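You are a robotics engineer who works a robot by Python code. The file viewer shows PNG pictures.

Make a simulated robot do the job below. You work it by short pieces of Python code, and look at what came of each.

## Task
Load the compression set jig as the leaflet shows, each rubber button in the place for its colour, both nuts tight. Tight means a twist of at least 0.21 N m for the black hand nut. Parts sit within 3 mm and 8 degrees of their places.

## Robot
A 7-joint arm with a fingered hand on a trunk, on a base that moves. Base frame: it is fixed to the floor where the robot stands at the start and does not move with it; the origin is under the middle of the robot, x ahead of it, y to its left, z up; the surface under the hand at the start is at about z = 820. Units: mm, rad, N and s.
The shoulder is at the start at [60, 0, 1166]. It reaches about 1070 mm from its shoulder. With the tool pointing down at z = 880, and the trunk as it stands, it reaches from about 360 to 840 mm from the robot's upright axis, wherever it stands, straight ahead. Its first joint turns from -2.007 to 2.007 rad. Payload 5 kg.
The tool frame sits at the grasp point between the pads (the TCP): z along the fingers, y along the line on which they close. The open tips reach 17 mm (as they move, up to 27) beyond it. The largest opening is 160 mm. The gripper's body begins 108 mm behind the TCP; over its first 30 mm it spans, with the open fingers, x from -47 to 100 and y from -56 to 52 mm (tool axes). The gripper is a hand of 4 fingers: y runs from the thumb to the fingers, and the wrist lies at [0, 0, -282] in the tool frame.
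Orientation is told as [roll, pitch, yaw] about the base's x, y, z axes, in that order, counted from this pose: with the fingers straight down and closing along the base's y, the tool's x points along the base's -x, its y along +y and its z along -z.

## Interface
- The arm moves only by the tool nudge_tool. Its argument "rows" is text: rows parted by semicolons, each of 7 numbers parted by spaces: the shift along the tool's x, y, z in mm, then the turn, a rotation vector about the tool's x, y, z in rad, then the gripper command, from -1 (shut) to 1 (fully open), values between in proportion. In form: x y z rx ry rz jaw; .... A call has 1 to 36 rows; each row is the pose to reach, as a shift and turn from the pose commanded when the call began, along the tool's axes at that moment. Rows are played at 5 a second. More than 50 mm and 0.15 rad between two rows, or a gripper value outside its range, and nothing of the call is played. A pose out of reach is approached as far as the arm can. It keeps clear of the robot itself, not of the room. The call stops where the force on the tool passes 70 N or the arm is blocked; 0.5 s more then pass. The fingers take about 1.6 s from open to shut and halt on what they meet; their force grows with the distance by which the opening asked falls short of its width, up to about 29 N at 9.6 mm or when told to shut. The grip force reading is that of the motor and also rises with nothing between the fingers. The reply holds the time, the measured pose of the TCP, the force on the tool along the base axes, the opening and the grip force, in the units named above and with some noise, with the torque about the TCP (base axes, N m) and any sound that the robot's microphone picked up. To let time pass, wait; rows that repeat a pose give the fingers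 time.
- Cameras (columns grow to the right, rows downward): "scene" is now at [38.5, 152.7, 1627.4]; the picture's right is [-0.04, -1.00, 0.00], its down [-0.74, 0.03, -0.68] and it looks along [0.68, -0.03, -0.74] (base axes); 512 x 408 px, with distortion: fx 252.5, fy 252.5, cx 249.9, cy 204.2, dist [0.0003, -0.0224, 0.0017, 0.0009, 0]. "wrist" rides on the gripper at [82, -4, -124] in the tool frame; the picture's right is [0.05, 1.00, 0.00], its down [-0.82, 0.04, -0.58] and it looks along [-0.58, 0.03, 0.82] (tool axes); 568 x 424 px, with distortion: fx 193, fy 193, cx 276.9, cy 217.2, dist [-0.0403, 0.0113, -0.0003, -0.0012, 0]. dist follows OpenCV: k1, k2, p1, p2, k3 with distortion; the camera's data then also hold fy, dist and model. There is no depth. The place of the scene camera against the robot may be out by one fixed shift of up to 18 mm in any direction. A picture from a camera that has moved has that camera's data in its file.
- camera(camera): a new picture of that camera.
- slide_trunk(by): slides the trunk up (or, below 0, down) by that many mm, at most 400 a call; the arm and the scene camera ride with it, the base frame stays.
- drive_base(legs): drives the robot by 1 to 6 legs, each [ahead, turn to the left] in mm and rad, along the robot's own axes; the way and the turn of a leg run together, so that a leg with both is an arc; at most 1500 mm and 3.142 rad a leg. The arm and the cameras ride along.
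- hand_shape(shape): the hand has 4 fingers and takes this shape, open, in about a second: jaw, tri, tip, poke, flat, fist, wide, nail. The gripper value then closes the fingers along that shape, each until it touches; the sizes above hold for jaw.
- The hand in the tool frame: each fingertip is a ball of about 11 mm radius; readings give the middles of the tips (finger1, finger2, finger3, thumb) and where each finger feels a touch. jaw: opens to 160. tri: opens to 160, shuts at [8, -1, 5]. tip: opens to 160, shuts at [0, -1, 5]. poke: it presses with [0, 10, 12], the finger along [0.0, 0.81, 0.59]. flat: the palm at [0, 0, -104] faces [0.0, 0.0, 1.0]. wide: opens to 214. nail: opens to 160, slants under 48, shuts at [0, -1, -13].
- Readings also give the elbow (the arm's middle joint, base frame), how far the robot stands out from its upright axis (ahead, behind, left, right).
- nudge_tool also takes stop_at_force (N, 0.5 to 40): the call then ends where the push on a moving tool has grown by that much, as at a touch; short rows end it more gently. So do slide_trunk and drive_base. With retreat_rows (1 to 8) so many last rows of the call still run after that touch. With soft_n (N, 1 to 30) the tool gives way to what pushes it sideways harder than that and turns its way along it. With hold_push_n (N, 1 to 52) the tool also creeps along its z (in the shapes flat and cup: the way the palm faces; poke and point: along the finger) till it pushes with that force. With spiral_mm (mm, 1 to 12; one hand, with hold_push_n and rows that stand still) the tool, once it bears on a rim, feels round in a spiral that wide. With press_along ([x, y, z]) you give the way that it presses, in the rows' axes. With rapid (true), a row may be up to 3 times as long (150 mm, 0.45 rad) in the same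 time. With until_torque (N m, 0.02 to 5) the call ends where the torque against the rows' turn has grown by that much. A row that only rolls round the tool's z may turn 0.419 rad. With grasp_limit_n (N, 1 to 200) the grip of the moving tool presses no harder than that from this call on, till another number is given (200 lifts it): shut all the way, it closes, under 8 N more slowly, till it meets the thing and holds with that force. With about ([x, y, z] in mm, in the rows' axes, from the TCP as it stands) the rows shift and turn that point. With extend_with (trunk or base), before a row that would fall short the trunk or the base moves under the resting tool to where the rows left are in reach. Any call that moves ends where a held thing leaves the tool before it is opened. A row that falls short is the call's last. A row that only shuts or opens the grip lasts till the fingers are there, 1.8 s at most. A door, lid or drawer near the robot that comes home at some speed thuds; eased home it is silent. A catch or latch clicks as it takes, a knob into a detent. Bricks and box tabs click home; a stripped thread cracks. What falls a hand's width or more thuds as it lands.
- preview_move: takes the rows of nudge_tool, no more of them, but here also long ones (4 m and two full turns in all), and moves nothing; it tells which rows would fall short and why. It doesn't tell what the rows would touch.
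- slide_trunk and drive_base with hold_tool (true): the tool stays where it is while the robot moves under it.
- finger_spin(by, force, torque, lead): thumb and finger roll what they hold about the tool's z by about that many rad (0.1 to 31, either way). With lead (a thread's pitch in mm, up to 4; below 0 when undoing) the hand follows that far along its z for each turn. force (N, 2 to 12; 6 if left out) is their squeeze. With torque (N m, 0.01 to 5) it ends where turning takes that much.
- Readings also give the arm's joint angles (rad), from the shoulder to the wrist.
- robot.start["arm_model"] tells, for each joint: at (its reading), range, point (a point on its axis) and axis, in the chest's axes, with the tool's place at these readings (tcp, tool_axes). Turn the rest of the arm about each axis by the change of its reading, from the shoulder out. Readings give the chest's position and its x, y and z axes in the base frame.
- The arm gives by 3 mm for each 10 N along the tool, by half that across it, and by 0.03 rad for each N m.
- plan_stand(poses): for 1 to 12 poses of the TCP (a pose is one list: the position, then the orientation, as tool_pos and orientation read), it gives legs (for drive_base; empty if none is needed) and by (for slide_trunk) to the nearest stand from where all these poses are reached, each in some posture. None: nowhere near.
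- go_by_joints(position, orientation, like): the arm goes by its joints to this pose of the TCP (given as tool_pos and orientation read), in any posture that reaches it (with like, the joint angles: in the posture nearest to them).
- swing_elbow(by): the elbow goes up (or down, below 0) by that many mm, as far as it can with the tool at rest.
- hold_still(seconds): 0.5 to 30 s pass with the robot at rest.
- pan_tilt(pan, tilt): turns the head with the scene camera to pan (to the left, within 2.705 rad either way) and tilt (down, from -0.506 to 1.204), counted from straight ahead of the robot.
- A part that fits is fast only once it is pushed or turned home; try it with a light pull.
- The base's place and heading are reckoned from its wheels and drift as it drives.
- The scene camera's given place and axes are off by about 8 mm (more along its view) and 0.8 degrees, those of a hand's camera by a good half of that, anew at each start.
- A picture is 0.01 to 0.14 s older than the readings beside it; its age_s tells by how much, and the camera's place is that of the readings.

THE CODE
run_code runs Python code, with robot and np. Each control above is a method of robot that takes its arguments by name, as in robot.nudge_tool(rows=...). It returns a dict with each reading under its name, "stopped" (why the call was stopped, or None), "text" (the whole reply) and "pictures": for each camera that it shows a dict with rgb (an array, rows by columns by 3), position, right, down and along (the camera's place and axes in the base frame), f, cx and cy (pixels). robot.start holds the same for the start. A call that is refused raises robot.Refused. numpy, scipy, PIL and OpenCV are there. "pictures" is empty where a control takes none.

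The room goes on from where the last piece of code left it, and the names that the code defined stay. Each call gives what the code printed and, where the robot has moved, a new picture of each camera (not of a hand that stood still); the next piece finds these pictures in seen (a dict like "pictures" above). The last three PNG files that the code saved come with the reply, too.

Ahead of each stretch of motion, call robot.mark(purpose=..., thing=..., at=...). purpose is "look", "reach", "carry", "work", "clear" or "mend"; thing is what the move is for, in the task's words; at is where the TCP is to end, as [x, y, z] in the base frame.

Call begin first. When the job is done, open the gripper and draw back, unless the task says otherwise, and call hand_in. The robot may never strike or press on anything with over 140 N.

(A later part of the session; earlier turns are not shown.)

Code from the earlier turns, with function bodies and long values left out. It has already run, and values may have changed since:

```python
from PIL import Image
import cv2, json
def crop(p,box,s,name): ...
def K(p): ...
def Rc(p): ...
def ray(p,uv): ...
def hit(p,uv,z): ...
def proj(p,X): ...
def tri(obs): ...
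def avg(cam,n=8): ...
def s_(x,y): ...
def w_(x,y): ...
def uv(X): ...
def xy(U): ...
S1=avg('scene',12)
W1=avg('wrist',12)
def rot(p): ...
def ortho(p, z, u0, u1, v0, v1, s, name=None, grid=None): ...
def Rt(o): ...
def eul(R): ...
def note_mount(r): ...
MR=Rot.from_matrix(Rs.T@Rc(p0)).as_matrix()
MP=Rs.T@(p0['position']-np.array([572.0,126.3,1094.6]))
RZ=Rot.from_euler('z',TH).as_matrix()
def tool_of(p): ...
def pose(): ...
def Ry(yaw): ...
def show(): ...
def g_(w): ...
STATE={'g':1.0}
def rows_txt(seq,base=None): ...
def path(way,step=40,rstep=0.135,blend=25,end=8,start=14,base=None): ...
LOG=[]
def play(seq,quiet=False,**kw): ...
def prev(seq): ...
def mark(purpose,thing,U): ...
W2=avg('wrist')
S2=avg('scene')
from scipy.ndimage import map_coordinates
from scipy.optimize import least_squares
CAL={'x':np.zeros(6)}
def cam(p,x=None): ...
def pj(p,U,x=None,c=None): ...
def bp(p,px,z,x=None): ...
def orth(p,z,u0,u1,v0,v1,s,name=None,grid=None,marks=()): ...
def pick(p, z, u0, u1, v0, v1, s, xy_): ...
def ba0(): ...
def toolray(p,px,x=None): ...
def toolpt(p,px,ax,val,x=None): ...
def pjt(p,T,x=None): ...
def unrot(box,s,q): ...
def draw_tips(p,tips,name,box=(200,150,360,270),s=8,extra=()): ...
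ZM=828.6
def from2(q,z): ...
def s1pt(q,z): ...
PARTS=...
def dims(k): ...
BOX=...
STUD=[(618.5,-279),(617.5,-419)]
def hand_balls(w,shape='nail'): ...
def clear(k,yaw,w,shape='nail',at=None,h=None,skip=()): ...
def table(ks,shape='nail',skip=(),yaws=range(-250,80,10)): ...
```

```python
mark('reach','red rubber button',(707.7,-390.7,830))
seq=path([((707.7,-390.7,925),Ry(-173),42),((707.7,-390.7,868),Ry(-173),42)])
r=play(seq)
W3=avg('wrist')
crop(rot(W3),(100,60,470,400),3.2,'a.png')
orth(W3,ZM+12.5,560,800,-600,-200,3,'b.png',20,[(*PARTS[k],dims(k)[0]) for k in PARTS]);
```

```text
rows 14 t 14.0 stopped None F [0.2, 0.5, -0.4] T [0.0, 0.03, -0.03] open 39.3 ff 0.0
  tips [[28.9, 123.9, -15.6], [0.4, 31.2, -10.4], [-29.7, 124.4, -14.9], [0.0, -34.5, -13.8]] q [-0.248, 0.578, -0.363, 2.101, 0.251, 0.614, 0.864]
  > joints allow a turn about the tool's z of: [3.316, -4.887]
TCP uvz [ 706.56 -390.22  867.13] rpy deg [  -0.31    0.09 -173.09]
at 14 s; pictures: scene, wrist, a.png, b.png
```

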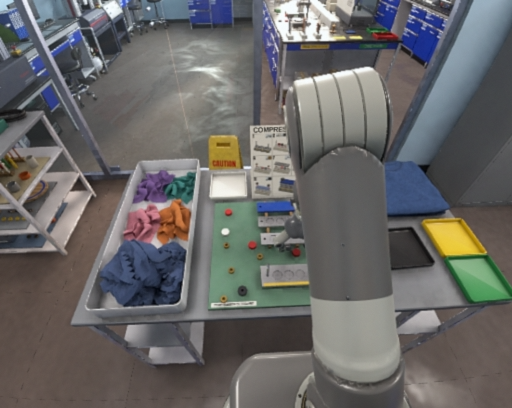

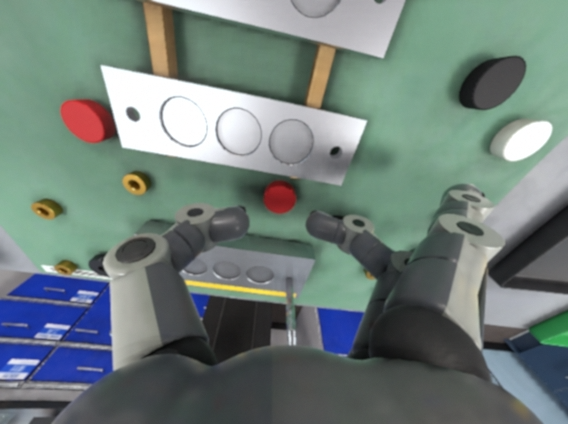

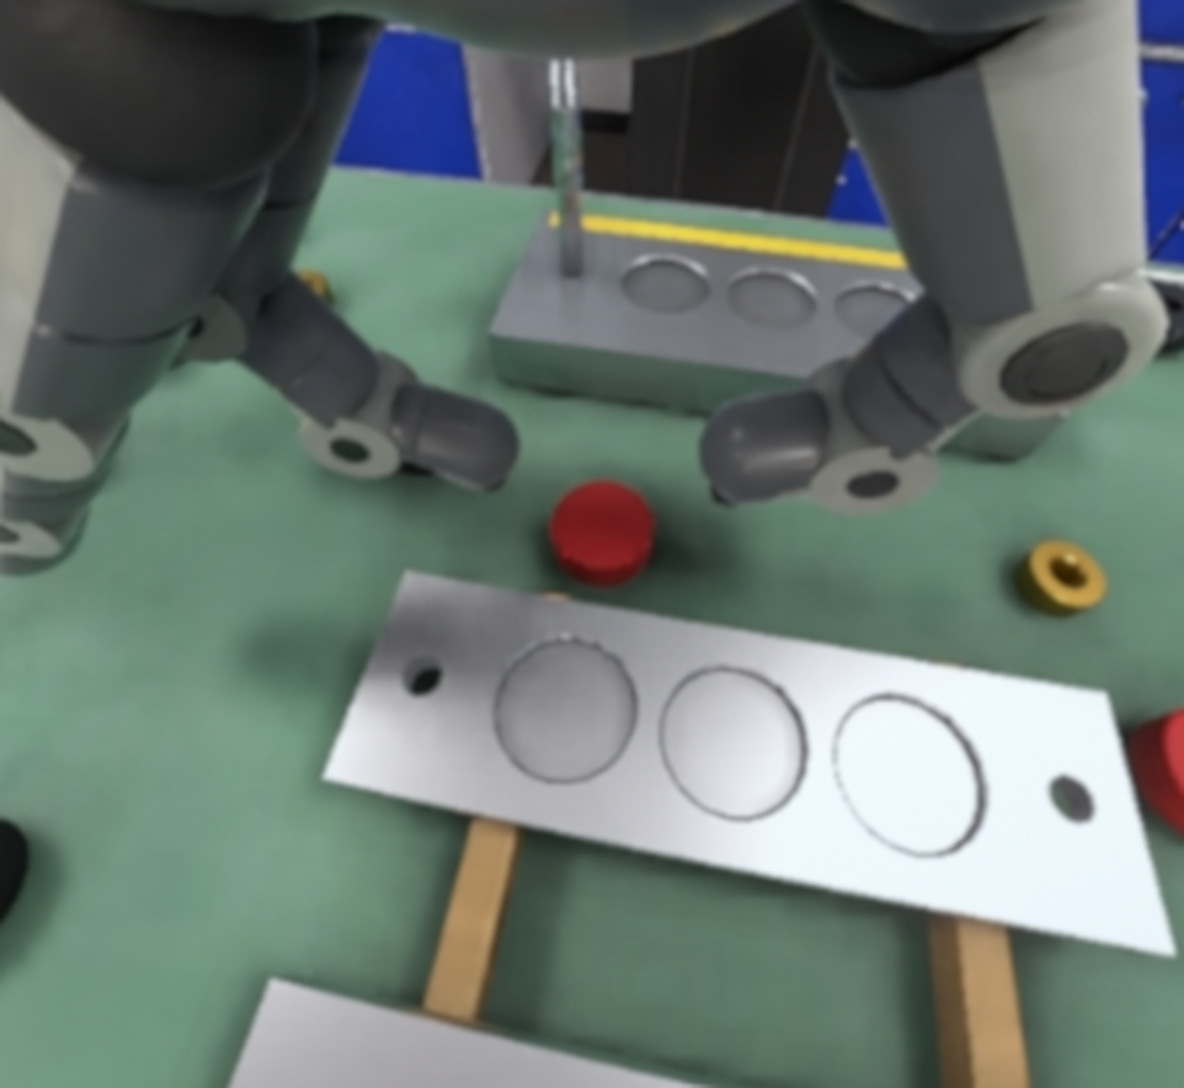

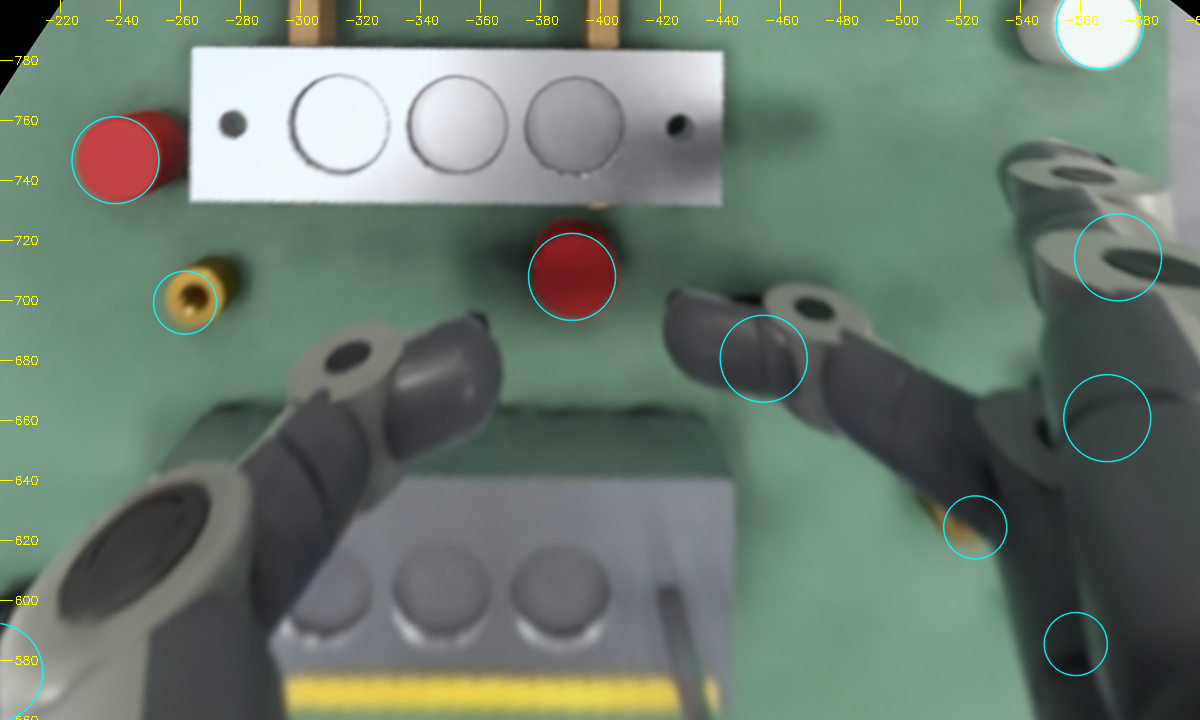

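```python
from scipy.ndimage import gaussian_filter1d
def hand_mask(p,w,shape='nail',pad=3):
    m=np.zeros((424,568),np.uint8); C=MP+MR@CAL['x'][:3]
    B=hand_balls(w,shape)[:-2]
    for b in B:
        t=b[:3];D=np.linalg.norm(t-C);d=(t-C)/D;a=np.cross(d,[0,0,1.]);a/=np.linalg.norm(a);c=np.cross(d,a)
        ph=np.linspace(0,6.28,16)[:,None]; q=pjt(p,t+(b[3]+pad)*(a*np.cos(ph)+c*np.sin(ph)))
        if np.all(np.abs(q)<2000): cv2.fillConvexPoly(m,q.astype(np.int32),1)
    m[340:]=1;m[:4]=1;m[:,:4]=1;m[:,-4:]=1
    return m
def find_edges(p,X,X2,mask=None,R=2.5,mode='grad',thr=6,sign=0):
    """X: model points, X2: points a little outward; gives (index, pixel)"""
    q=pj(p,X);n=pj(p,X2[0])-q
    t=pj(p,X2[1])-q; t/=np.linalg.norm(t,axis=1)[:,None]; nn=np.c_[-t[:,1],t[:,0]]; nn*=np.sign((nn*n).sum(1))[:,None]
    s=np.arange(-R-2,R+2.01,.1); im=p['rgb'].astype(float)
    G=q[:,None,:]+nn[:,None,:]*s[None,:,None]
    pr=np.stack([map_coordinates(im[...,c],[G[...,1],G[...,0]],order=3,mode='nearest') for c in range(3)],-1)
    d=gaussian_filter1d(pr,4,axis=1,order=1)*10
    if mode=='grad': g=np.linalg.norm(d,axis=2)/1.73
    elif mode=='lum': g=sign*d.mean(2)
    elif mode=='green': g=d[...,1]-.5*(d[...,0]+d[...,2])
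    elif mode=='dark': g=gaussian_filter1d(pr.mean(2),6,axis=1,order=2)*100
    out=[];ok=np.abs(s)<=R
    for i in range(len(q)):
        if not(3<q[i,0]<564 and 3<q[i,1]<420): continue
        if mask is not None and mask[int(q[i,1]),int(q[i,0])]: continue
        j=np.argmax(np.where(ok,g[i],-1e9))
        if g[i,j]<thr or abs(s[j])>R-.15: continue
        out.append((i,G[i,j],nn[i]))
    return out
def rect_pts(u,v,th,L,W,z,n=(14,5)):
    a=np.array([np.sin(th),np.cos(th),0]);b=np.array([np.cos(th),-np.sin(th),0]);c=np.array([u,v,z]);X=[];N=[];T=[]
    for s in(1,-1):
        for t in np.linspace(-.46,.46,n[0]): X.append(c+a*t*L+b*s*W/2);N.append(b*s);T.append(a)
        for t in np.linspace(-.38,.38,n[1]): X.append(c+a*s*L/2+b*t*W);N.append(a*s);T.append(b)
    return np.array(X),np.array(N),np.array(T)
def circ_pts(u,v,z,r,n=24):
    ph=np.arange(n)*2*np.pi/n;N=np.c_[np.cos(ph),np.sin(ph),0*ph];return np.array([u,v,z])+r*N,N,np.c_[-N[:,1],N[:,0],0*ph]
def cyl_pts(C,u,v,z0,z1,r,n=24):
    X,N,T=circ_pts(u,v,z1,r,n); near=(N[:,:2]*(C[:2]-X[:,:2])).sum(1)>0; X[near,2]=z0; return X,N,T
M=dict(zm=828.6,hb=12.5,rb=14.5,hs=9.4,rs=10.3,zp=851.6,Lp=166.7,Wp=48.4,p1u=760.5,p1v=-353.2,p1t=0.007,p2u=840.6,p2v=-348.8,p2t=0.007,ju=618.,jv=-349.,jt=0.007,Lj=179.,Wj=70.,zj=853.5,pitch=36.6,rp=15.8,c0=0.,c1=0.,c2=0.,c3=0.,c4=0.,c5=0.)
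for i in range(6): M['c%d'%i]=CAL['x'][i]
for k in PARTS:
    M[k+'u'],M[k+'v']=PARTS[k]
def model(M,kind,C):
    if kind in('p1','p2'): return rect_pts(M[kind+'u'],M[kind+'v'],M[kind+'t'],M['Lp'],M['Wp'],M['zp'])
    if kind=='jig': return rect_pts(M['ju'],M['jv'],M['jt'],M['Lj'],M['Wj'],M['zj'])
    if kind.startswith('sp'): return cyl_pts(C,M[kind+'u'],M[kind+'v'],M['zm'],M['zm']+M['hs'],M['rs'],16)
    return cyl_pts(C,M[kind+'u'],M[kind+'v'],M['zm'],M['zm']+M['hb'],M['rb'])
def cx(M): return np.array([M['c%d'%i] for i in range(6)])
VIEWS=[(W1,160,'tip',None),(W2,42,'nail',None),(W3,42,'nail',None)]
KINDS=['p1','p2','jig','red2','red3','redL','sp2','sp3','sp4','sp5','sp1']
def collect(views,R=2.5):
    E=[]
    for p,w,sh,kinds in views:
        mk=hand_mask(p,w,sh);C,_=cam(p)
        for k in kinds or KINDS:
            X,N,T=model(M,k,C)
            if k in('p1','p2','jig'): e=find_edges(p,X,(X+N,X+T),mk,R,'lum',8,-1)
            else: e=find_edges(p,X,(X+N,X+T),mk,R,'green',5)
            if len(e)>5: E.append((p,k,np.array([a[0] for a in e]),np.array([a[1] for a in e]),np.array([a[2] for a in e])))
    return E
def solve(E,free,prior=True):
    def res(x,split=False):
        m=dict(M);m.update(zip(free,x));c=cx(m);out=[];cs={}
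        for p,k,i,q,n in E:
            if id(p) not in cs: cs[id(p)]=cam(p,c)
            X,_,_=model(m,k,cs[id(p)][0]); out.append(((pj(p,X[i],c=cs[id(p)])-q)*n).sum(1)/0.3)
        if split: return out
        return np.concatenate(out+[c[:3]/3,c[3:]/0.006])
    s=least_squares(res,[M[k] for k in free],loss='soft_l1',x_scale='jac'); M.update(zip(free,s.x)); CAL['x']=cx(M)
    return res(s.x,True)
for it in range(3):
    E=collect(VIEWS,3 if it==0 else 2)
    ks={e[1] for e in E}
    free=['c%d'%i for i in range(6)]+'zm hb rb hs rs zp Lp Wp p1u p1v p1t p2u p2v p2t ju jv jt Lj Wj zj'.split()+[k+a for k in ks if k not in('p1','p2','jig') for a in 'uv']
    rs=solve(E,free)
print({k:round(float(M[k]),4 if k[-1]=='t' or k in('c3','c4','c5') else 2) for k in free})
for e,x in zip(E,rs): print([id(v[0]) for v in VIEWS].index(id(e[0])),e[1],len(x),'mean %.2f rms %.2f'%(x.mean()*.3,np.sqrt((x**2).mean())*.3))
def over(p,E,name,box,s):
    im=cv2.resize(p['rgb'][box[1]:box[3],box[0]:box[2]],None,fx=s,fy=s,interpolation=cv2.INTER_CUBIC)
    for e in E:
        if e[0] is p:
            for q in e[3]: cv2.circle(im,(int((q[0]-box[0]+.5)*s),int((q[1]-box[1]+.5)*s)),2,(255,0,255),-1)
            for q in pj(p,model(M,e[1],cam(p)[0])[0]): cv2.circle(im,(int((q[0]-box[0]+.5)*s),int((q[1]-box[1]+.5)*s)),1,(0,255,255),-1)
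    Image.fromarray(im).save(name)
over(W3,E,'a.png',(20,0,420,320),3.2)
Image.fromarray(cv2.resize(np.vstack([W2['rgb'][190:260,180:380],W3['rgb'][190:260,180:380]]),None,fx=6,fy=6,interpolation=cv2.INTER_CUBIC)).save('b.png')
```

```text
{'c0': 1.33, 'c1': -4.47, 'c2': -4.08, 'c3': -0.0006, 'c4': -0.005, 'c5': -0.004, 'zm': 830.54, 'hb': 11.19, 'rb': 14.08, 'hs': -277254.32, 'rs': 6589.24, 'zp': 851.81, 'Lp': 166.98, 'Wp': 48.71, 'p1u': 760.4, 'p1v': -353.69, 'p1t': 0.0085, 'p2u': 841.05, 'p2v': -349.36, 'p2t': 0.0082, 'ju': 617.39, 'jv': -349.21, 'jt': 0.006, 'Lj': 180.52, 'Wj': 71.26, 'zj': 854.38, 'redLu': 908.63, 'redLv': -150.45, 'red3u': 707.58, 'red3v': -392.03, 'red2u': 746.75, 'red2v': -238.47, 'sp5u': -39472.38, 'sp5v': -210836.21}
0 p1 38 mean -0.05 rms 0.18
0 p2 38 mean -0.07 rms 0.21
0 jig 22 mean -0.02 rms 0.11
0 red2 24 mean -0.04 rms 0.23
0 red3 24 mean 0.25 rms 0.38
0 redL 24 mean 0.45 rms 0.48
0 sp5 6 mean 0.08 rms 0.37
1 p1 34 mean -0.21 rms 0.27
1 p2 23 mean -0.08 rms 0.19
1 jig 18 mean -0.07 rms 0.15
1 red2 24 mean 0.01 rms 0.16
1 red3 23 mean 0.24 rms 0.36
1 redL 24 mean -0.04 rms 0.19
2 p1 36 mean 0.09 rms 0.17
2 p2 12 mean 0.06 rms 0.12
2 jig 19 mean 0.10 rms 0.18
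2 red2 24 mean -0.23 rms 0.31
2 red3 24 mean -0.03 rms 0.22
at 14 s; pictures: a.png, b.png
```

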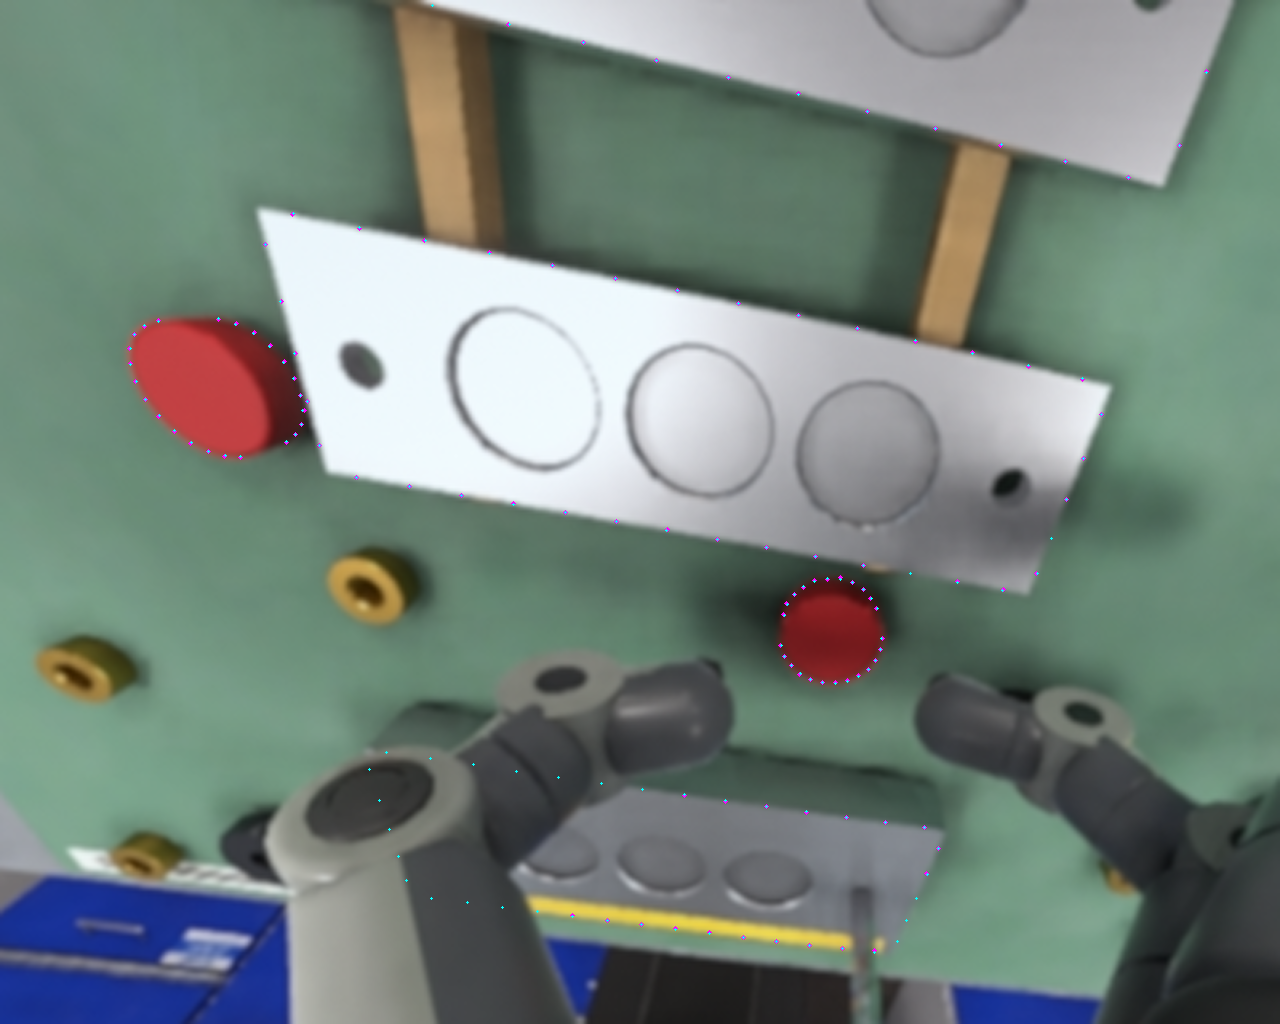

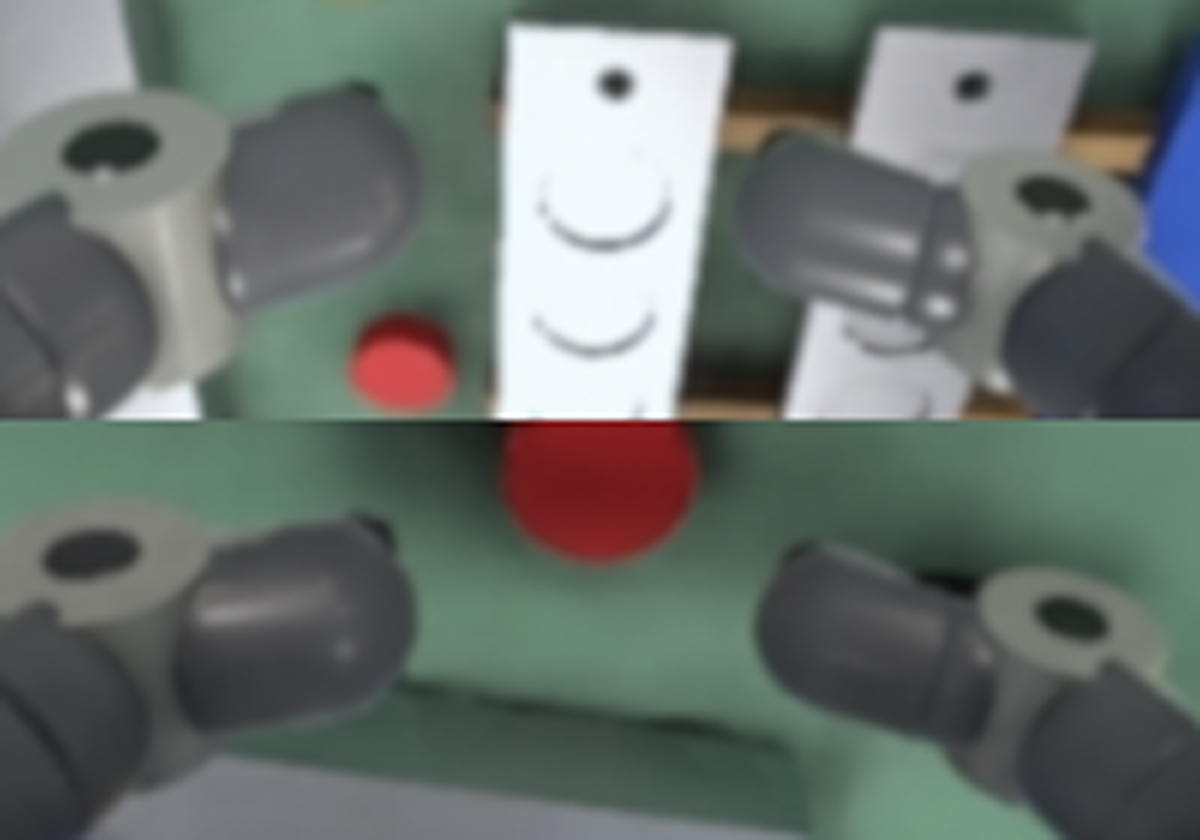

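```python
import inspect
_fe=find_edges
def find_edges(p,X,X2,mask=None,R=2.5,mode='grad',thr=6,sign=0):
    if mode=='green':
        q=dict(p); im=p['rgb'].astype(float); q['rgb']=np.repeat((im[...,1]-im[...,0])[...,None],3,2)
        return _fe(q,X,X2,mask,R,'lum',thr,1)
    return _fe(p,X,X2,mask,R,mode,thr,sign)
M.update(hs=9.,rs=10.3)
for k in PARTS:
    if k.startswith('sp'): M[k+'u'],M[k+'v']=PARTS[k]
def run_ba(its=3,verbose=True):
    for it in range(its):
        E=collect(VIEWS,3 if it==0 else 2); ks={e[1] for e in E}
        free=['c%d'%i for i in range(6)]+'zm hb rb hs rs zp Lp Wp p1u p1v p1t p2u p2v p2t ju jv jt Lj Wj zj'.split()+[k+a for k in sorted(ks) if k not in('p1','p2','jig') for a in 'uv']
        rs=solve(E,free)
    print({k:round(float(M[k]),4 if k[-1]=='t' or k in('c3','c4','c5') else 2) for k in free})
    if verbose: print([([id(v[0]) for v in VIEWS].index(id(e[0])),e[1],len(x),round(float(np.sqrt((x**2).mean())*.3),2)) for e,x in zip(E,rs)])
    return E
E=run_ba()
def locate(p,k,w=42,shape='nail',R=4,draw=None):
    for it in range(4):
        E=collect([(p,w,shape,[k])],R if it<2 else 2)
        if not E: print('no edges');return None
        rs=solve(E,[k+'u',k+'v'])
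    print(k,'at %.1f %.1f'%(M[k+'u'],M[k+'v']),'was',PARTS[k],'n',len(rs[0]),'rms %.2f'%(np.sqrt((rs[0]**2).mean())*.3))
    if draw:
        c=pj(p,[M[k+'u'],M[k+'v'],M['zm']+6])[0].astype(int); over(p,E,draw,(max(0,c[0]-70),max(0,c[1]-40),c[0]+70,c[1]+55),7)
    return np.array([M[k+'u'],M[k+'v']])
c=locate(W3,'red3')
PIN=np.array([0.3,-1.8,0])
def tcp_for(c,yaw,z,off=None):
    o=RZ.T@Ry(yaw)@(PIN if off is None else np.array(off)); return np.array([c[0]-o[0],c[1]-o[1],z])
seq=path([(tcp_for(c,-173,850),Ry(-173),42),(tcp_for(c,-173,824),Ry(-173),42)],step=5,start=5,end=3,blend=3)
r=play(seq,stop_at_force=3)
W4=avg('wrist');crop(rot(W4),(200,140,380,270),6,'a.png')
```

```text
{'c0': 1.84, 'c1': -3.9, 'c2': -4.42, 'c3': 0.0002, 'c4': -0.0069, 'c5': -0.0039, 'zm': 831.03, 'hb': 11.31, 'rb': 14.11, 'hs': 8.7, 'rs': 9.88, 'zp': 852.32, 'Lp': 167.16, 'Wp': 48.73, 'p1u': 760.29, 'p1v': -353.9, 'p1t': 0.0093, 'p2u': 841.0, 'p2v': -349.61, 'p2t': 0.0094, 'ju': 617.2, 'jv': -349.35, 'jt': 0.0067, 'Lj': 180.69, 'Wj': 71.32, 'zj': 854.83, 'red2u': 746.77, 'red2v': -238.54, 'red3u': 707.46, 'red3v': -392.23, 'redLu': 908.69, 'redLv': -150.75, 'sp1u': 555.5, 'sp1v': -137.68, 'sp2u': 651.45, 'sp2v': -161.93, 'sp3u': 751.96, 'sp3v': -143.53, 'sp4u': 698.49, 'sp4v': -262.0, 'sp5u': 622.82, 'sp5v': -526.27}
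[(0, 'p1', 38, 0.18), (0, 'p2', 38, 0.22), (0, 'jig', 22, 0.12), (0, 'red2', 24, 0.21), (0, 'red3', 24, 0.4), (0, 'redL', 24, 0.49), (0, 'sp2', 15, 0.85), (0, 'sp3', 16, 0.35), (0, 'sp4', 16, 0.19), (0, 'sp5', 8, 0.36), (1, 'p1', 34, 0.28), (1, 'p2', 23, 0.16), (1, 'jig', 18, 0.16), (1, 'red2', 24, 0.17), (1, 'red3', 23, 0.36), (1, 'redL', 24, 0.18), (1, 'sp2', 16, 0.57), (1, 'sp3', 16, 0.29), (1, 'sp4', 15, 0.78), (1, 'sp5', 14, 0.91), (1, 'sp1', 16, 0.65), (2, 'p1', 36, 0.16), (2, 'p2', 12, 0.11), (2, 'jig', 19, 0.2), (2, 'red2', 24, 0.27), (2, 'red3', 24, 0.18), (2, 'sp2', 16, 0.34), (2, 'sp4', 11, 0.31), (2, 'sp1', 16, 0.48)]
red3 at 707.5 -392.1 was [707.7, -390.7] n 24 rms 0.17
rows 9 t 16.3 stopped stopped in row 9: the force on the tool changed by as much as was asked; the commanded pose now lies on the row's line, as far along as the tool got F [-0.8, -0.4, 1.7] T [-0.05, -0.02, 0.0] open 40.0 ff 0.0
  tips [[28.9, 123.9, -15.6], [-0.5, 30.4, -11.7], [-29.7, 124.4, -14.9], [0.0, -34.5, -13.8]] q [-0.211, 0.658, -0.321, 2.091, 0.312, 0.529, 0.852]
  > touch: [-, [-0.8, 25.3, -0.6], -, -]
  > joints allow a turn about the tool's z of: [3.142, -5.061]
  > stopped in row 9: the force on the tool changed by as much as was asked; the commanded pose now lies on the row's line, as far along as the tool got
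TCP uvz [ 707.91 -393.2   830.84] rpy deg [   0.21    0.11 -173.05]
at 16 s; pictures: scene, wrist, a.png
```

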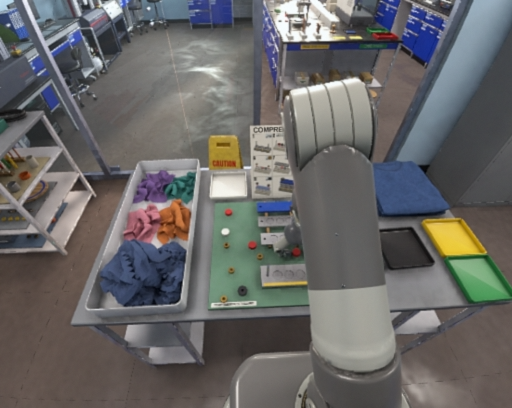

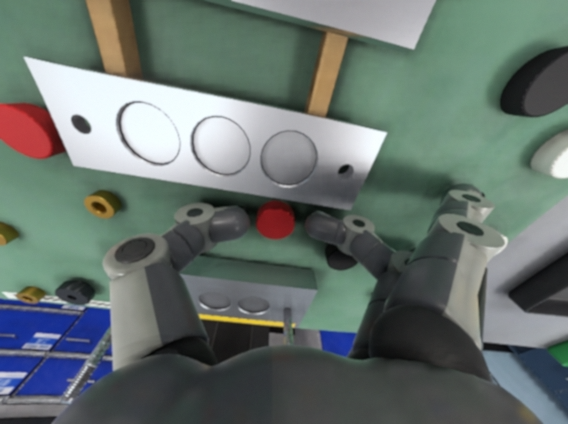

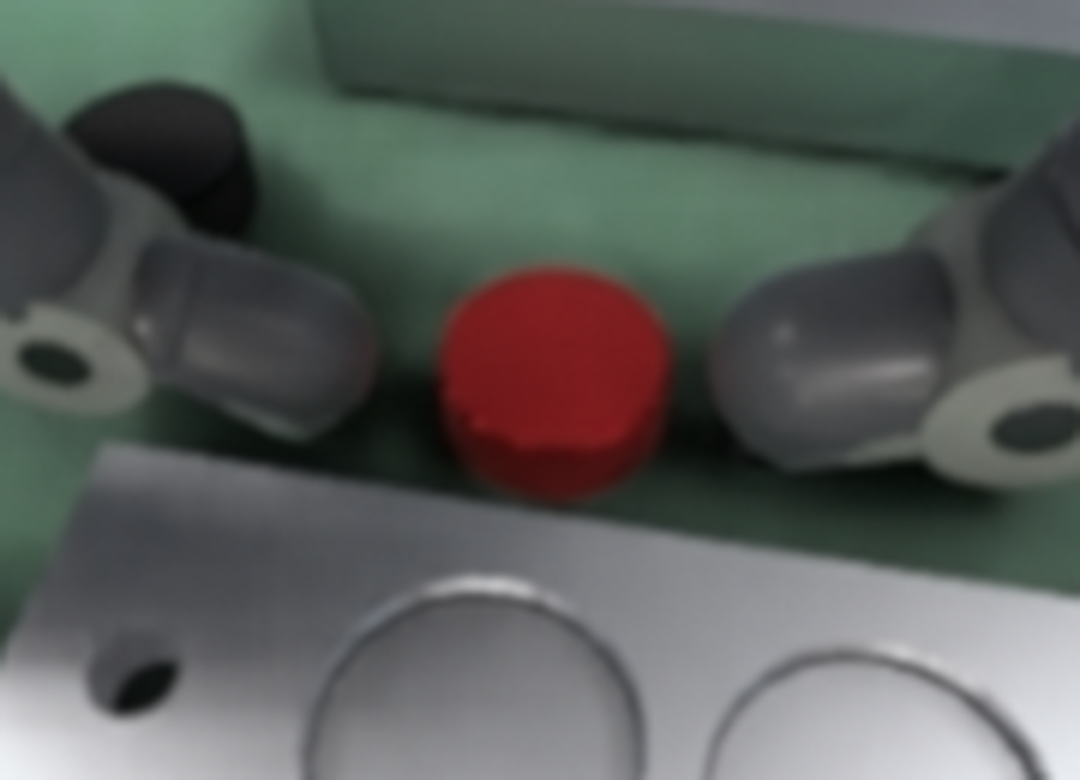

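```python
def still(n,g): return '; '.join(['0 0 0 0 0 0 %.4f'%g]*n)
def rep(r):
    STATE['r']=r;LOG.append(r)
    print('t',r['time_s'],'stopped',r['stopped'],'F',r['ft_force'],'T',r['torque'],'open',r['opening'],'ff',r['finger_force'])
    print('  tips',r['fingertips'])
    known=('time_s','tool_pos','orientation','ft_force','torque','opening','finger_force','shape','fingertips','joint angles','elbow','trunk travel','robot x','stands out','chest','head pan','joints allow','stopped')
    for l in r['text'].split('\n'):
        if not l.startswith(known): print('  >',l)
    show(); return r
r=rep(robot.nudge_tool(rows=still(1,-1),grasp_limit_n=5,hold_push_n=3));STATE['g']=-1
W5=avg('wrist');crop(rot(W5),(200,140,380,270),6,'a.png')
```

```text
t 17.8 stopped None F [0.8, -1.8, 4.8] T [-0.33, -0.3, 0.0] open 25.2 ff 5.1
  tips [[30.2, 117.1, -9.5], [-0.5, 22.2, -12.0], [-30.7, 118.6, -9.3], [-0.5, -26.1, -13.6]]
  > touch: [[29.5, 116.6, 0.0], [-1.2, 12.7, -11.7], [-29.7, 117.2, 0.5], [0.9, -15.7, -13.4]]
TCP uvz [ 708.06 -396.71  831.4 ] rpy deg [   0.66    0.16 -173.08]
at 18 s; pictures: scene, wrist, a.png
```

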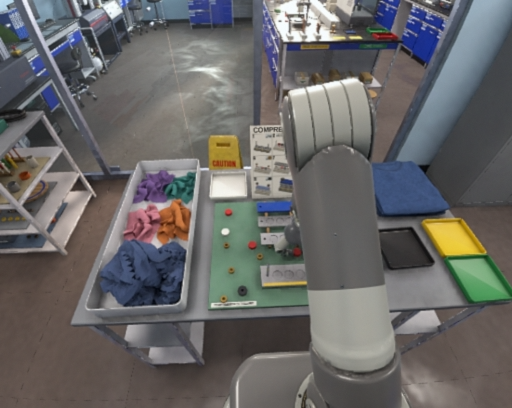

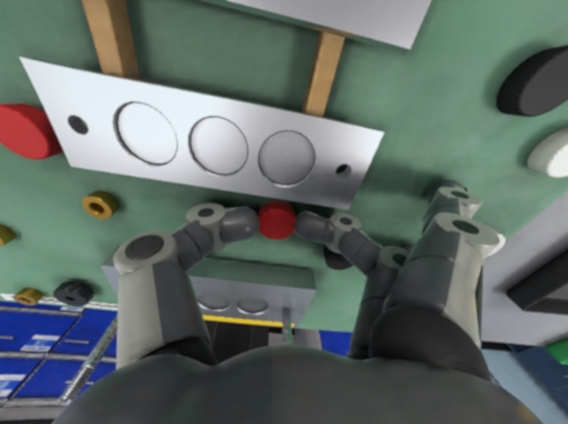

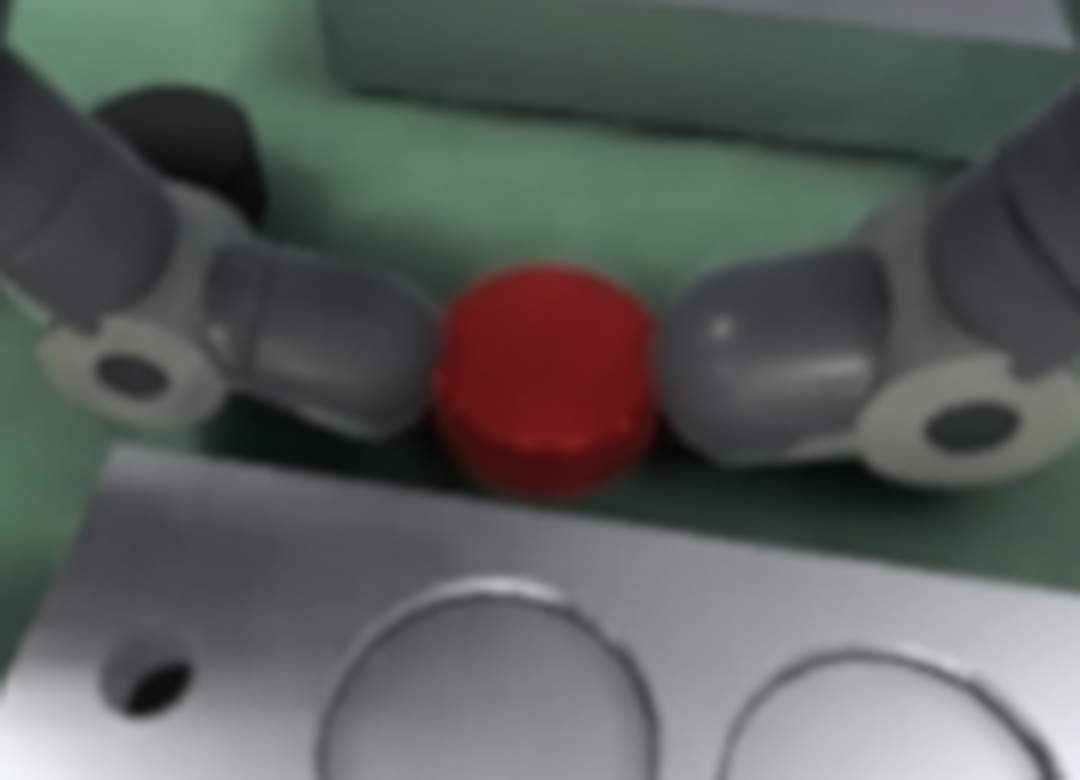

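```python
P,R=pose();U=uv(P)
mark('carry','red rubber button',(617.4,-312.7,856))
seq=[(xy(np.array([U[0],U[1],U[2]+dz])),Ry(-173),-1) for dz in (6,14,24,38,52)]
r=play(seq)
W6=avg('wrist');crop(rot(W6),(200,140,380,270),6,'a.png')
```

```text
rows 5 t 19.3 stopped None F [0.1, 0.2, 0.5] T [-0.07, -0.02, 0.0] open 23.9 ff 5.2
  tips [[30.3, 101.1, 0.8], [-0.5, 22.2, -12.0], [-30.1, 101.6, 0.8], [-0.5, -26.1, -13.6]] q [-0.253, 0.548, -0.382, 2.098, 0.222, 0.656, 0.86]
  > touch: [-, [-1.0, 13.5, -12.0], -, [1.0, -15.9, -13.6]]
  > joints allow a turn about the tool's z of: [3.491, -4.887]
TCP uvz [ 707.86 -395.03  882.32] rpy deg [  -0.4     0.02 -173.17]
at 19 s; pictures: scene, wrist, a.png
```

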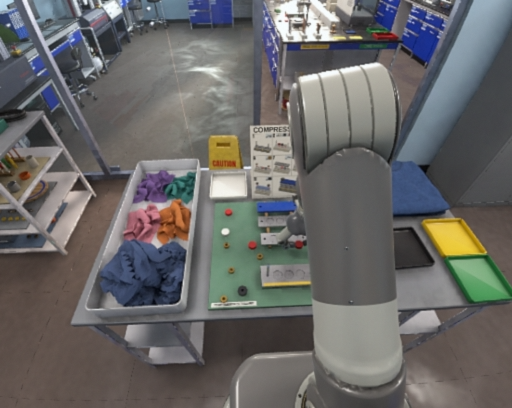

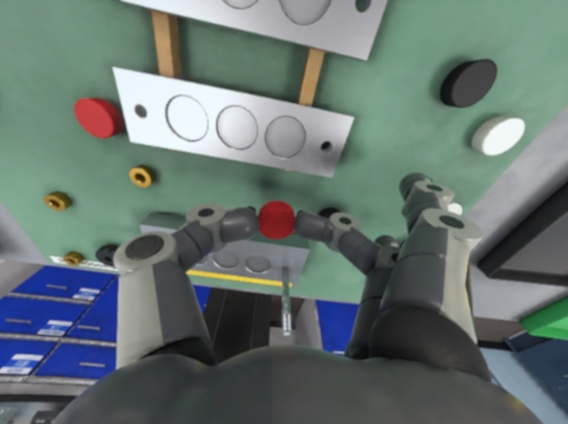

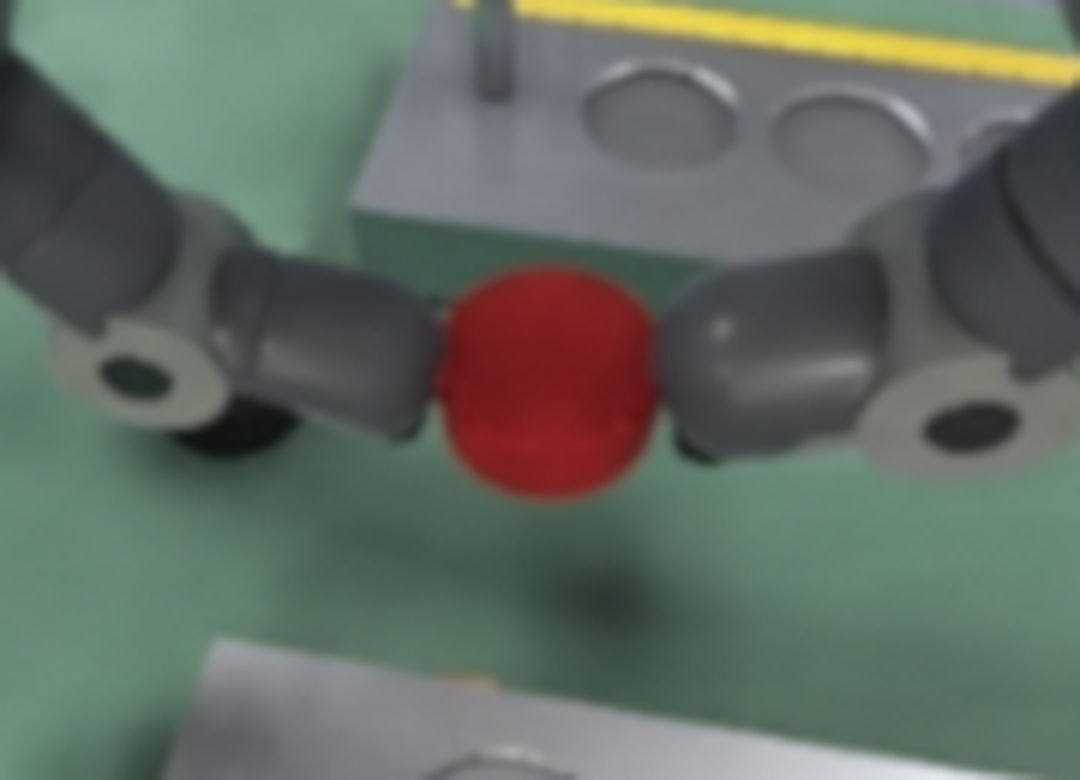

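```python
def held_cyl(p,r_,h_,zb=0.4,x0=(0,-1.8),mode='green',sign=1,draw=None,free_z=False,thr=4,side=0.80):
    # fit an upright cylinder in the tool frame; bottom at tool z=zb
    P,R=tool_of(p); Pu=RZ.T@P; Ru=RZ.T@R; C=MP+MR@CAL['x'][:3]
    def pts(x):
        ph=np.arange(40)*2*np.pi/40; ph=ph[np.abs(np.sin(ph))<side]
        N=np.c_[np.cos(ph),np.sin(ph),0*ph]; X=np.array([x[0],x[1],x[2]-h_])+r_*N
        X[(N[:,:2]*(C[:2]-X[:,:2])).sum(1)>0,2]=x[2]
        return X@Ru.T+Pu,N@Ru.T,np.c_[-N[:,1],N[:,0],0*ph]@Ru.T
    x=np.array([*x0,zb],float)
    for it in range(4):
        X,N,T=pts(x); e=find_edges(p,X,(X+N,X+T),None,4 if it<2 else 2,mode,thr,sign)
        i=np.array([a[0] for a in e]);q=np.array([a[1] for a in e]);n=np.array([a[2] for a in e])
        f=lambda y:((pj(p,pts([y[0],y[1],zb])[0][i])-q)*n).sum(1)/.3
        s=least_squares(f,x[:2],loss='soft_l1');x[:2]=s.x
    print('held at tool',x,'n',len(i),'rms %.2f mean %.2f'%(np.sqrt((s.fun**2).mean())*.3,s.fun.mean()*.3))
    if draw:
        box=(220,170,340,265);sc=8
        im=cv2.resize(p['rgb'][box[1]:box[3],box[0]:box[2]],None,fx=sc,fy=sc,interpolation=cv2.INTER_CUBIC)
        for a in q: cv2.circle(im,(int((a[0]-box[0]+.5)*sc),int((a[1]-box[1]+.5)*sc)),2,(255,0,255),-1)
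        for a in pj(p,pts(x)[0]): cv2.circle(im,(int((a[0]-box[0]+.5)*sc),int((a[1]-box[1]+.5)*sc)),2,(0,255,255),-1)
        Image.fromarray(im).save(draw)
    return x
hx=held_cyl(W6,M['rb'],M['hb'],draw='a.png')
held_cyl(W5,M['rb'],M['hb'])
def fit_ring(p,u,v,z,r_,mode='dark',sign=0,thr=1.5,mask=None,fr=True,R0=3):
    x=np.array([u,v,r_],float)
    for it in range(4):
        X,N,T=circ_pts(x[0],x[1],z,x[2],36); e=find_edges(p,X,(X+N,X+T),mask,R0 if it<2 else 1.5,mode,thr,sign)
        if len(e)<8: return None
        i=np.array([a[0] for a in e]);q=np.array([a[1] for a in e]);n=np.array([a[2] for a in e])
        s=least_squares(lambda y:np.r_[((pj(p,circ_pts(y[0],y[1],z,y[2],36)[0][i])-q)*n).sum(1)/.3,(y[2]-r_)*(0.1 if fr else 100)],x,loss='soft_l1');x=s.x
    return x,len(i),round(float(np.sqrt((s.fun**2).mean())*.3),2)
for p in (W3,W4):
    for d in (36.6,0,-36.6): print(fit_ring(p,M['p1u']+d*M['p1t'],M['p1v']+d,M['zp']-.5,15.5))
    for d in (70,-70): print(fit_ring(p,M['p1u']+d*M['p1t'],M['p1v']+d,M['zp'],4,'lum',1,4))
for d in (36.6,0,-36.6): print('jig',fit_ring(W1,M['ju']+d*M['jt'],M['jv']+d,M['zj']-.5,15.5))
orth(W6,M['zj'],570,665,-450,-250,6,'b.png',10,[(M['ju']+d*M['jt'],M['jv']+d,rr) for d,rr in((36.6,15.7),(0,15.7),(-36.6,15.7),(70,3),(-70,3))]);
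```

```text
held at tool [ 0.14 -0.31  0.4 ] n 22 rms 0.18 mean -0.17
held at tool [-0.14  0.06  0.4 ] n 22 rms 0.23 mean -0.19
(array([ 760.87, -317.27,   15.25]), 36, 0.18)
(array([ 760.56, -354.21,   15.27]), 36, 0.2)
(array([ 760.35, -390.94,   15.03]), 36, 0.21)
(array([ 760.91, -283.72,    4.26]), 36, 0.09)
(array([ 759.49, -424.28,    4.24]), 33, 0.09)
(array([ 761.53, -317.54,   15.02]), 36, 0.38)
(array([ 761.27, -354.24,   15.16]), 36, 0.27)
(array([ 761.13, -390.84,   14.93]), 36, 0.26)
(array([ 761.51, -283.64,    4.34]), 36, 0.07)
(array([ 760.17, -424.14,    4.29]), 32, 0.19)
jig (array([ 617.18, -312.01,   14.78]), 36, 0.19)
jig (array([ 616.7 , -349.13,   14.89]), 36, 0.15)
jig (array([ 616.35, -386.11,   14.95]), 36, 0.25)
at 19 s; pictures: a.png, b.png
```

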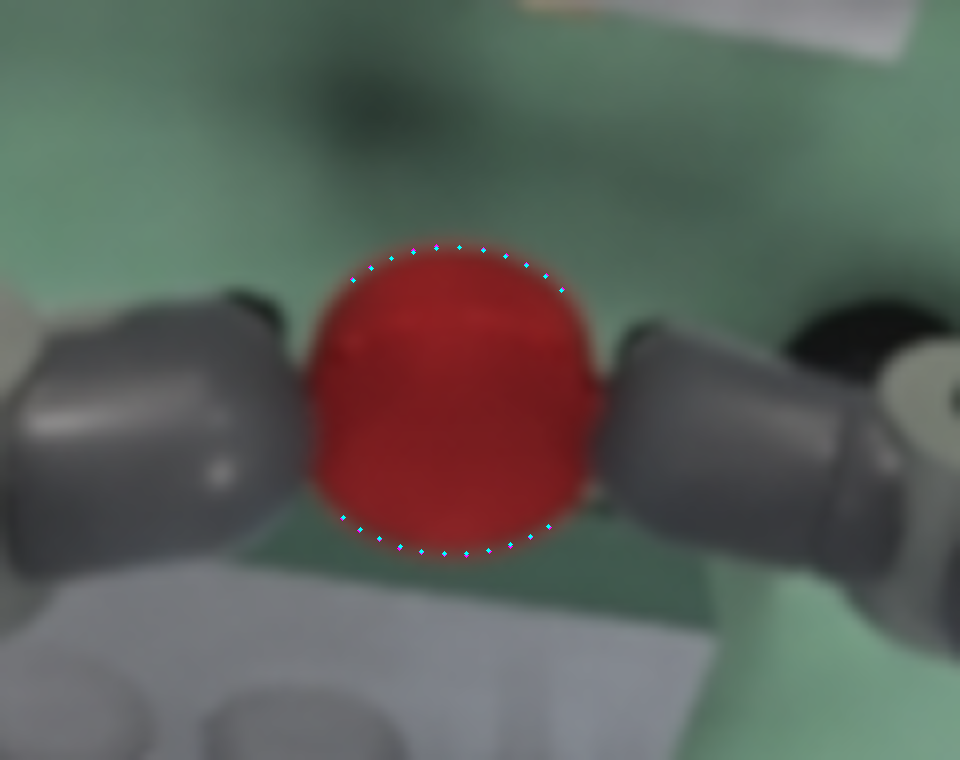

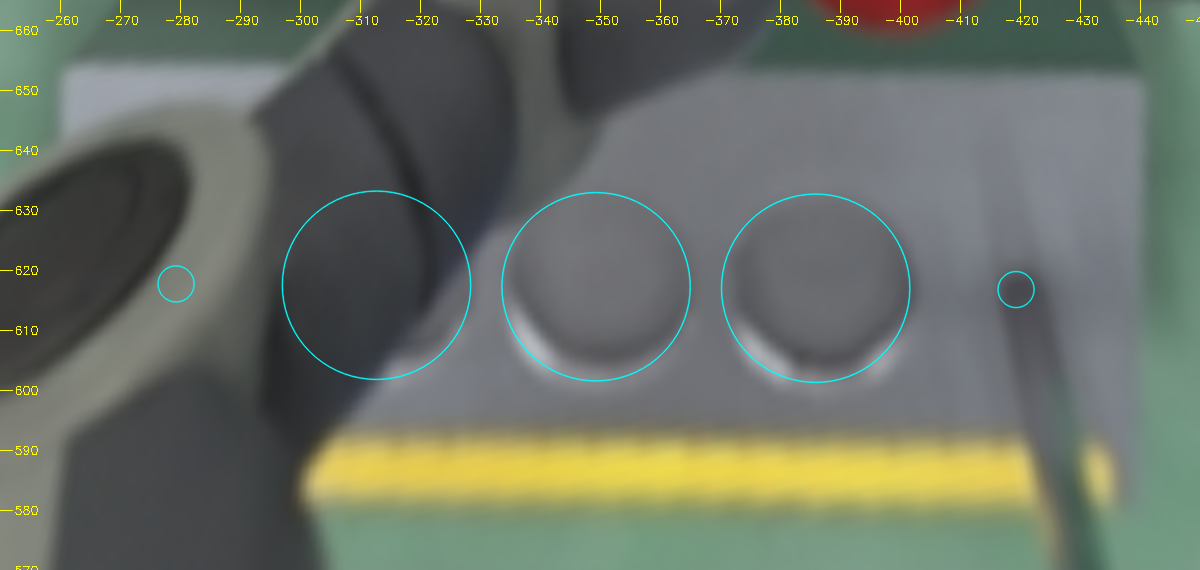

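```python
def pocket(i): d=(36.8,0,-36.8)[i]; return np.array([M['ju']+d*M['jt'],M['jv']+d])
P,R=pose();U=uv(P);c=pocket(0);t=tcp_for(c,-270,870,(hx[0],hx[1],0))
seq=path([((U[0]-5,U[1]+5,952),Ry(-185),None),((t[0],t[1],958),Ry(-270),None),(t,Ry(-270),None)],blend=18)
print([ (uv(s[0]).round(0).tolist()) for s in seq]);prev(seq)
r=play(seq)
W7=avg('wrist');crop(rot(W7),(170,110,410,330),5,'a.png')
```

```text
[[707.0, -394.0, 896.0], [705.0, -392.0, 924.0], [701.0, -388.0, 951.0], [693.0, -381.0, 953.0], [685.0, -374.0, 953.0], [677.0, -367.0, 954.0], [670.0, -360.0, 954.0], [662.0, -353.0, 955.0], [654.0, -346.0, 955.0], [646.0, -339.0, 956.0], [638.0, -332.0, 957.0], [631.0, -325.0, 957.0], [623.0, -318.0, 958.0], [617.0, -313.0, 946.0], [617.0, -312.0, 907.0], [617.0, -312.0, 879.0], [617.0, -312.0, 870.0]]
every row is in reach
fingertips at the last pose, as now bent (base frame): [[617.0, -44.0, 869.0], [671.0, 21.0, 882.0], [587.0, 8.0, 870.0], [713.0, 45.0, 884.0]]
rows 17 t 23.2 stopped None F [0.0, -0.2, 1.0] T [0.0, -0.02, 0.01] open 23.8 ff 4.9
  tips [[29.7, 101.3, 2.1], [-0.5, 22.2, -12.0], [-30.1, 101.6, 0.8], [-0.5, -26.1, -13.6]] q [-0.766, 0.515, -0.689, 2.365, 0.607, 0.559, 2.438]
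  > touch: [-, [-1.6, 12.5, -12.7], -, [0.2, -15.8, -13.2]]
  > joints allow a turn about the tool's z of: [1.571, -6.283]
TCP uvz [ 617.07 -311.12  871.17] rpy deg [ 0.16 -0.19 90.32]
at 23 s; pictures: scene, wrist, a.png
```

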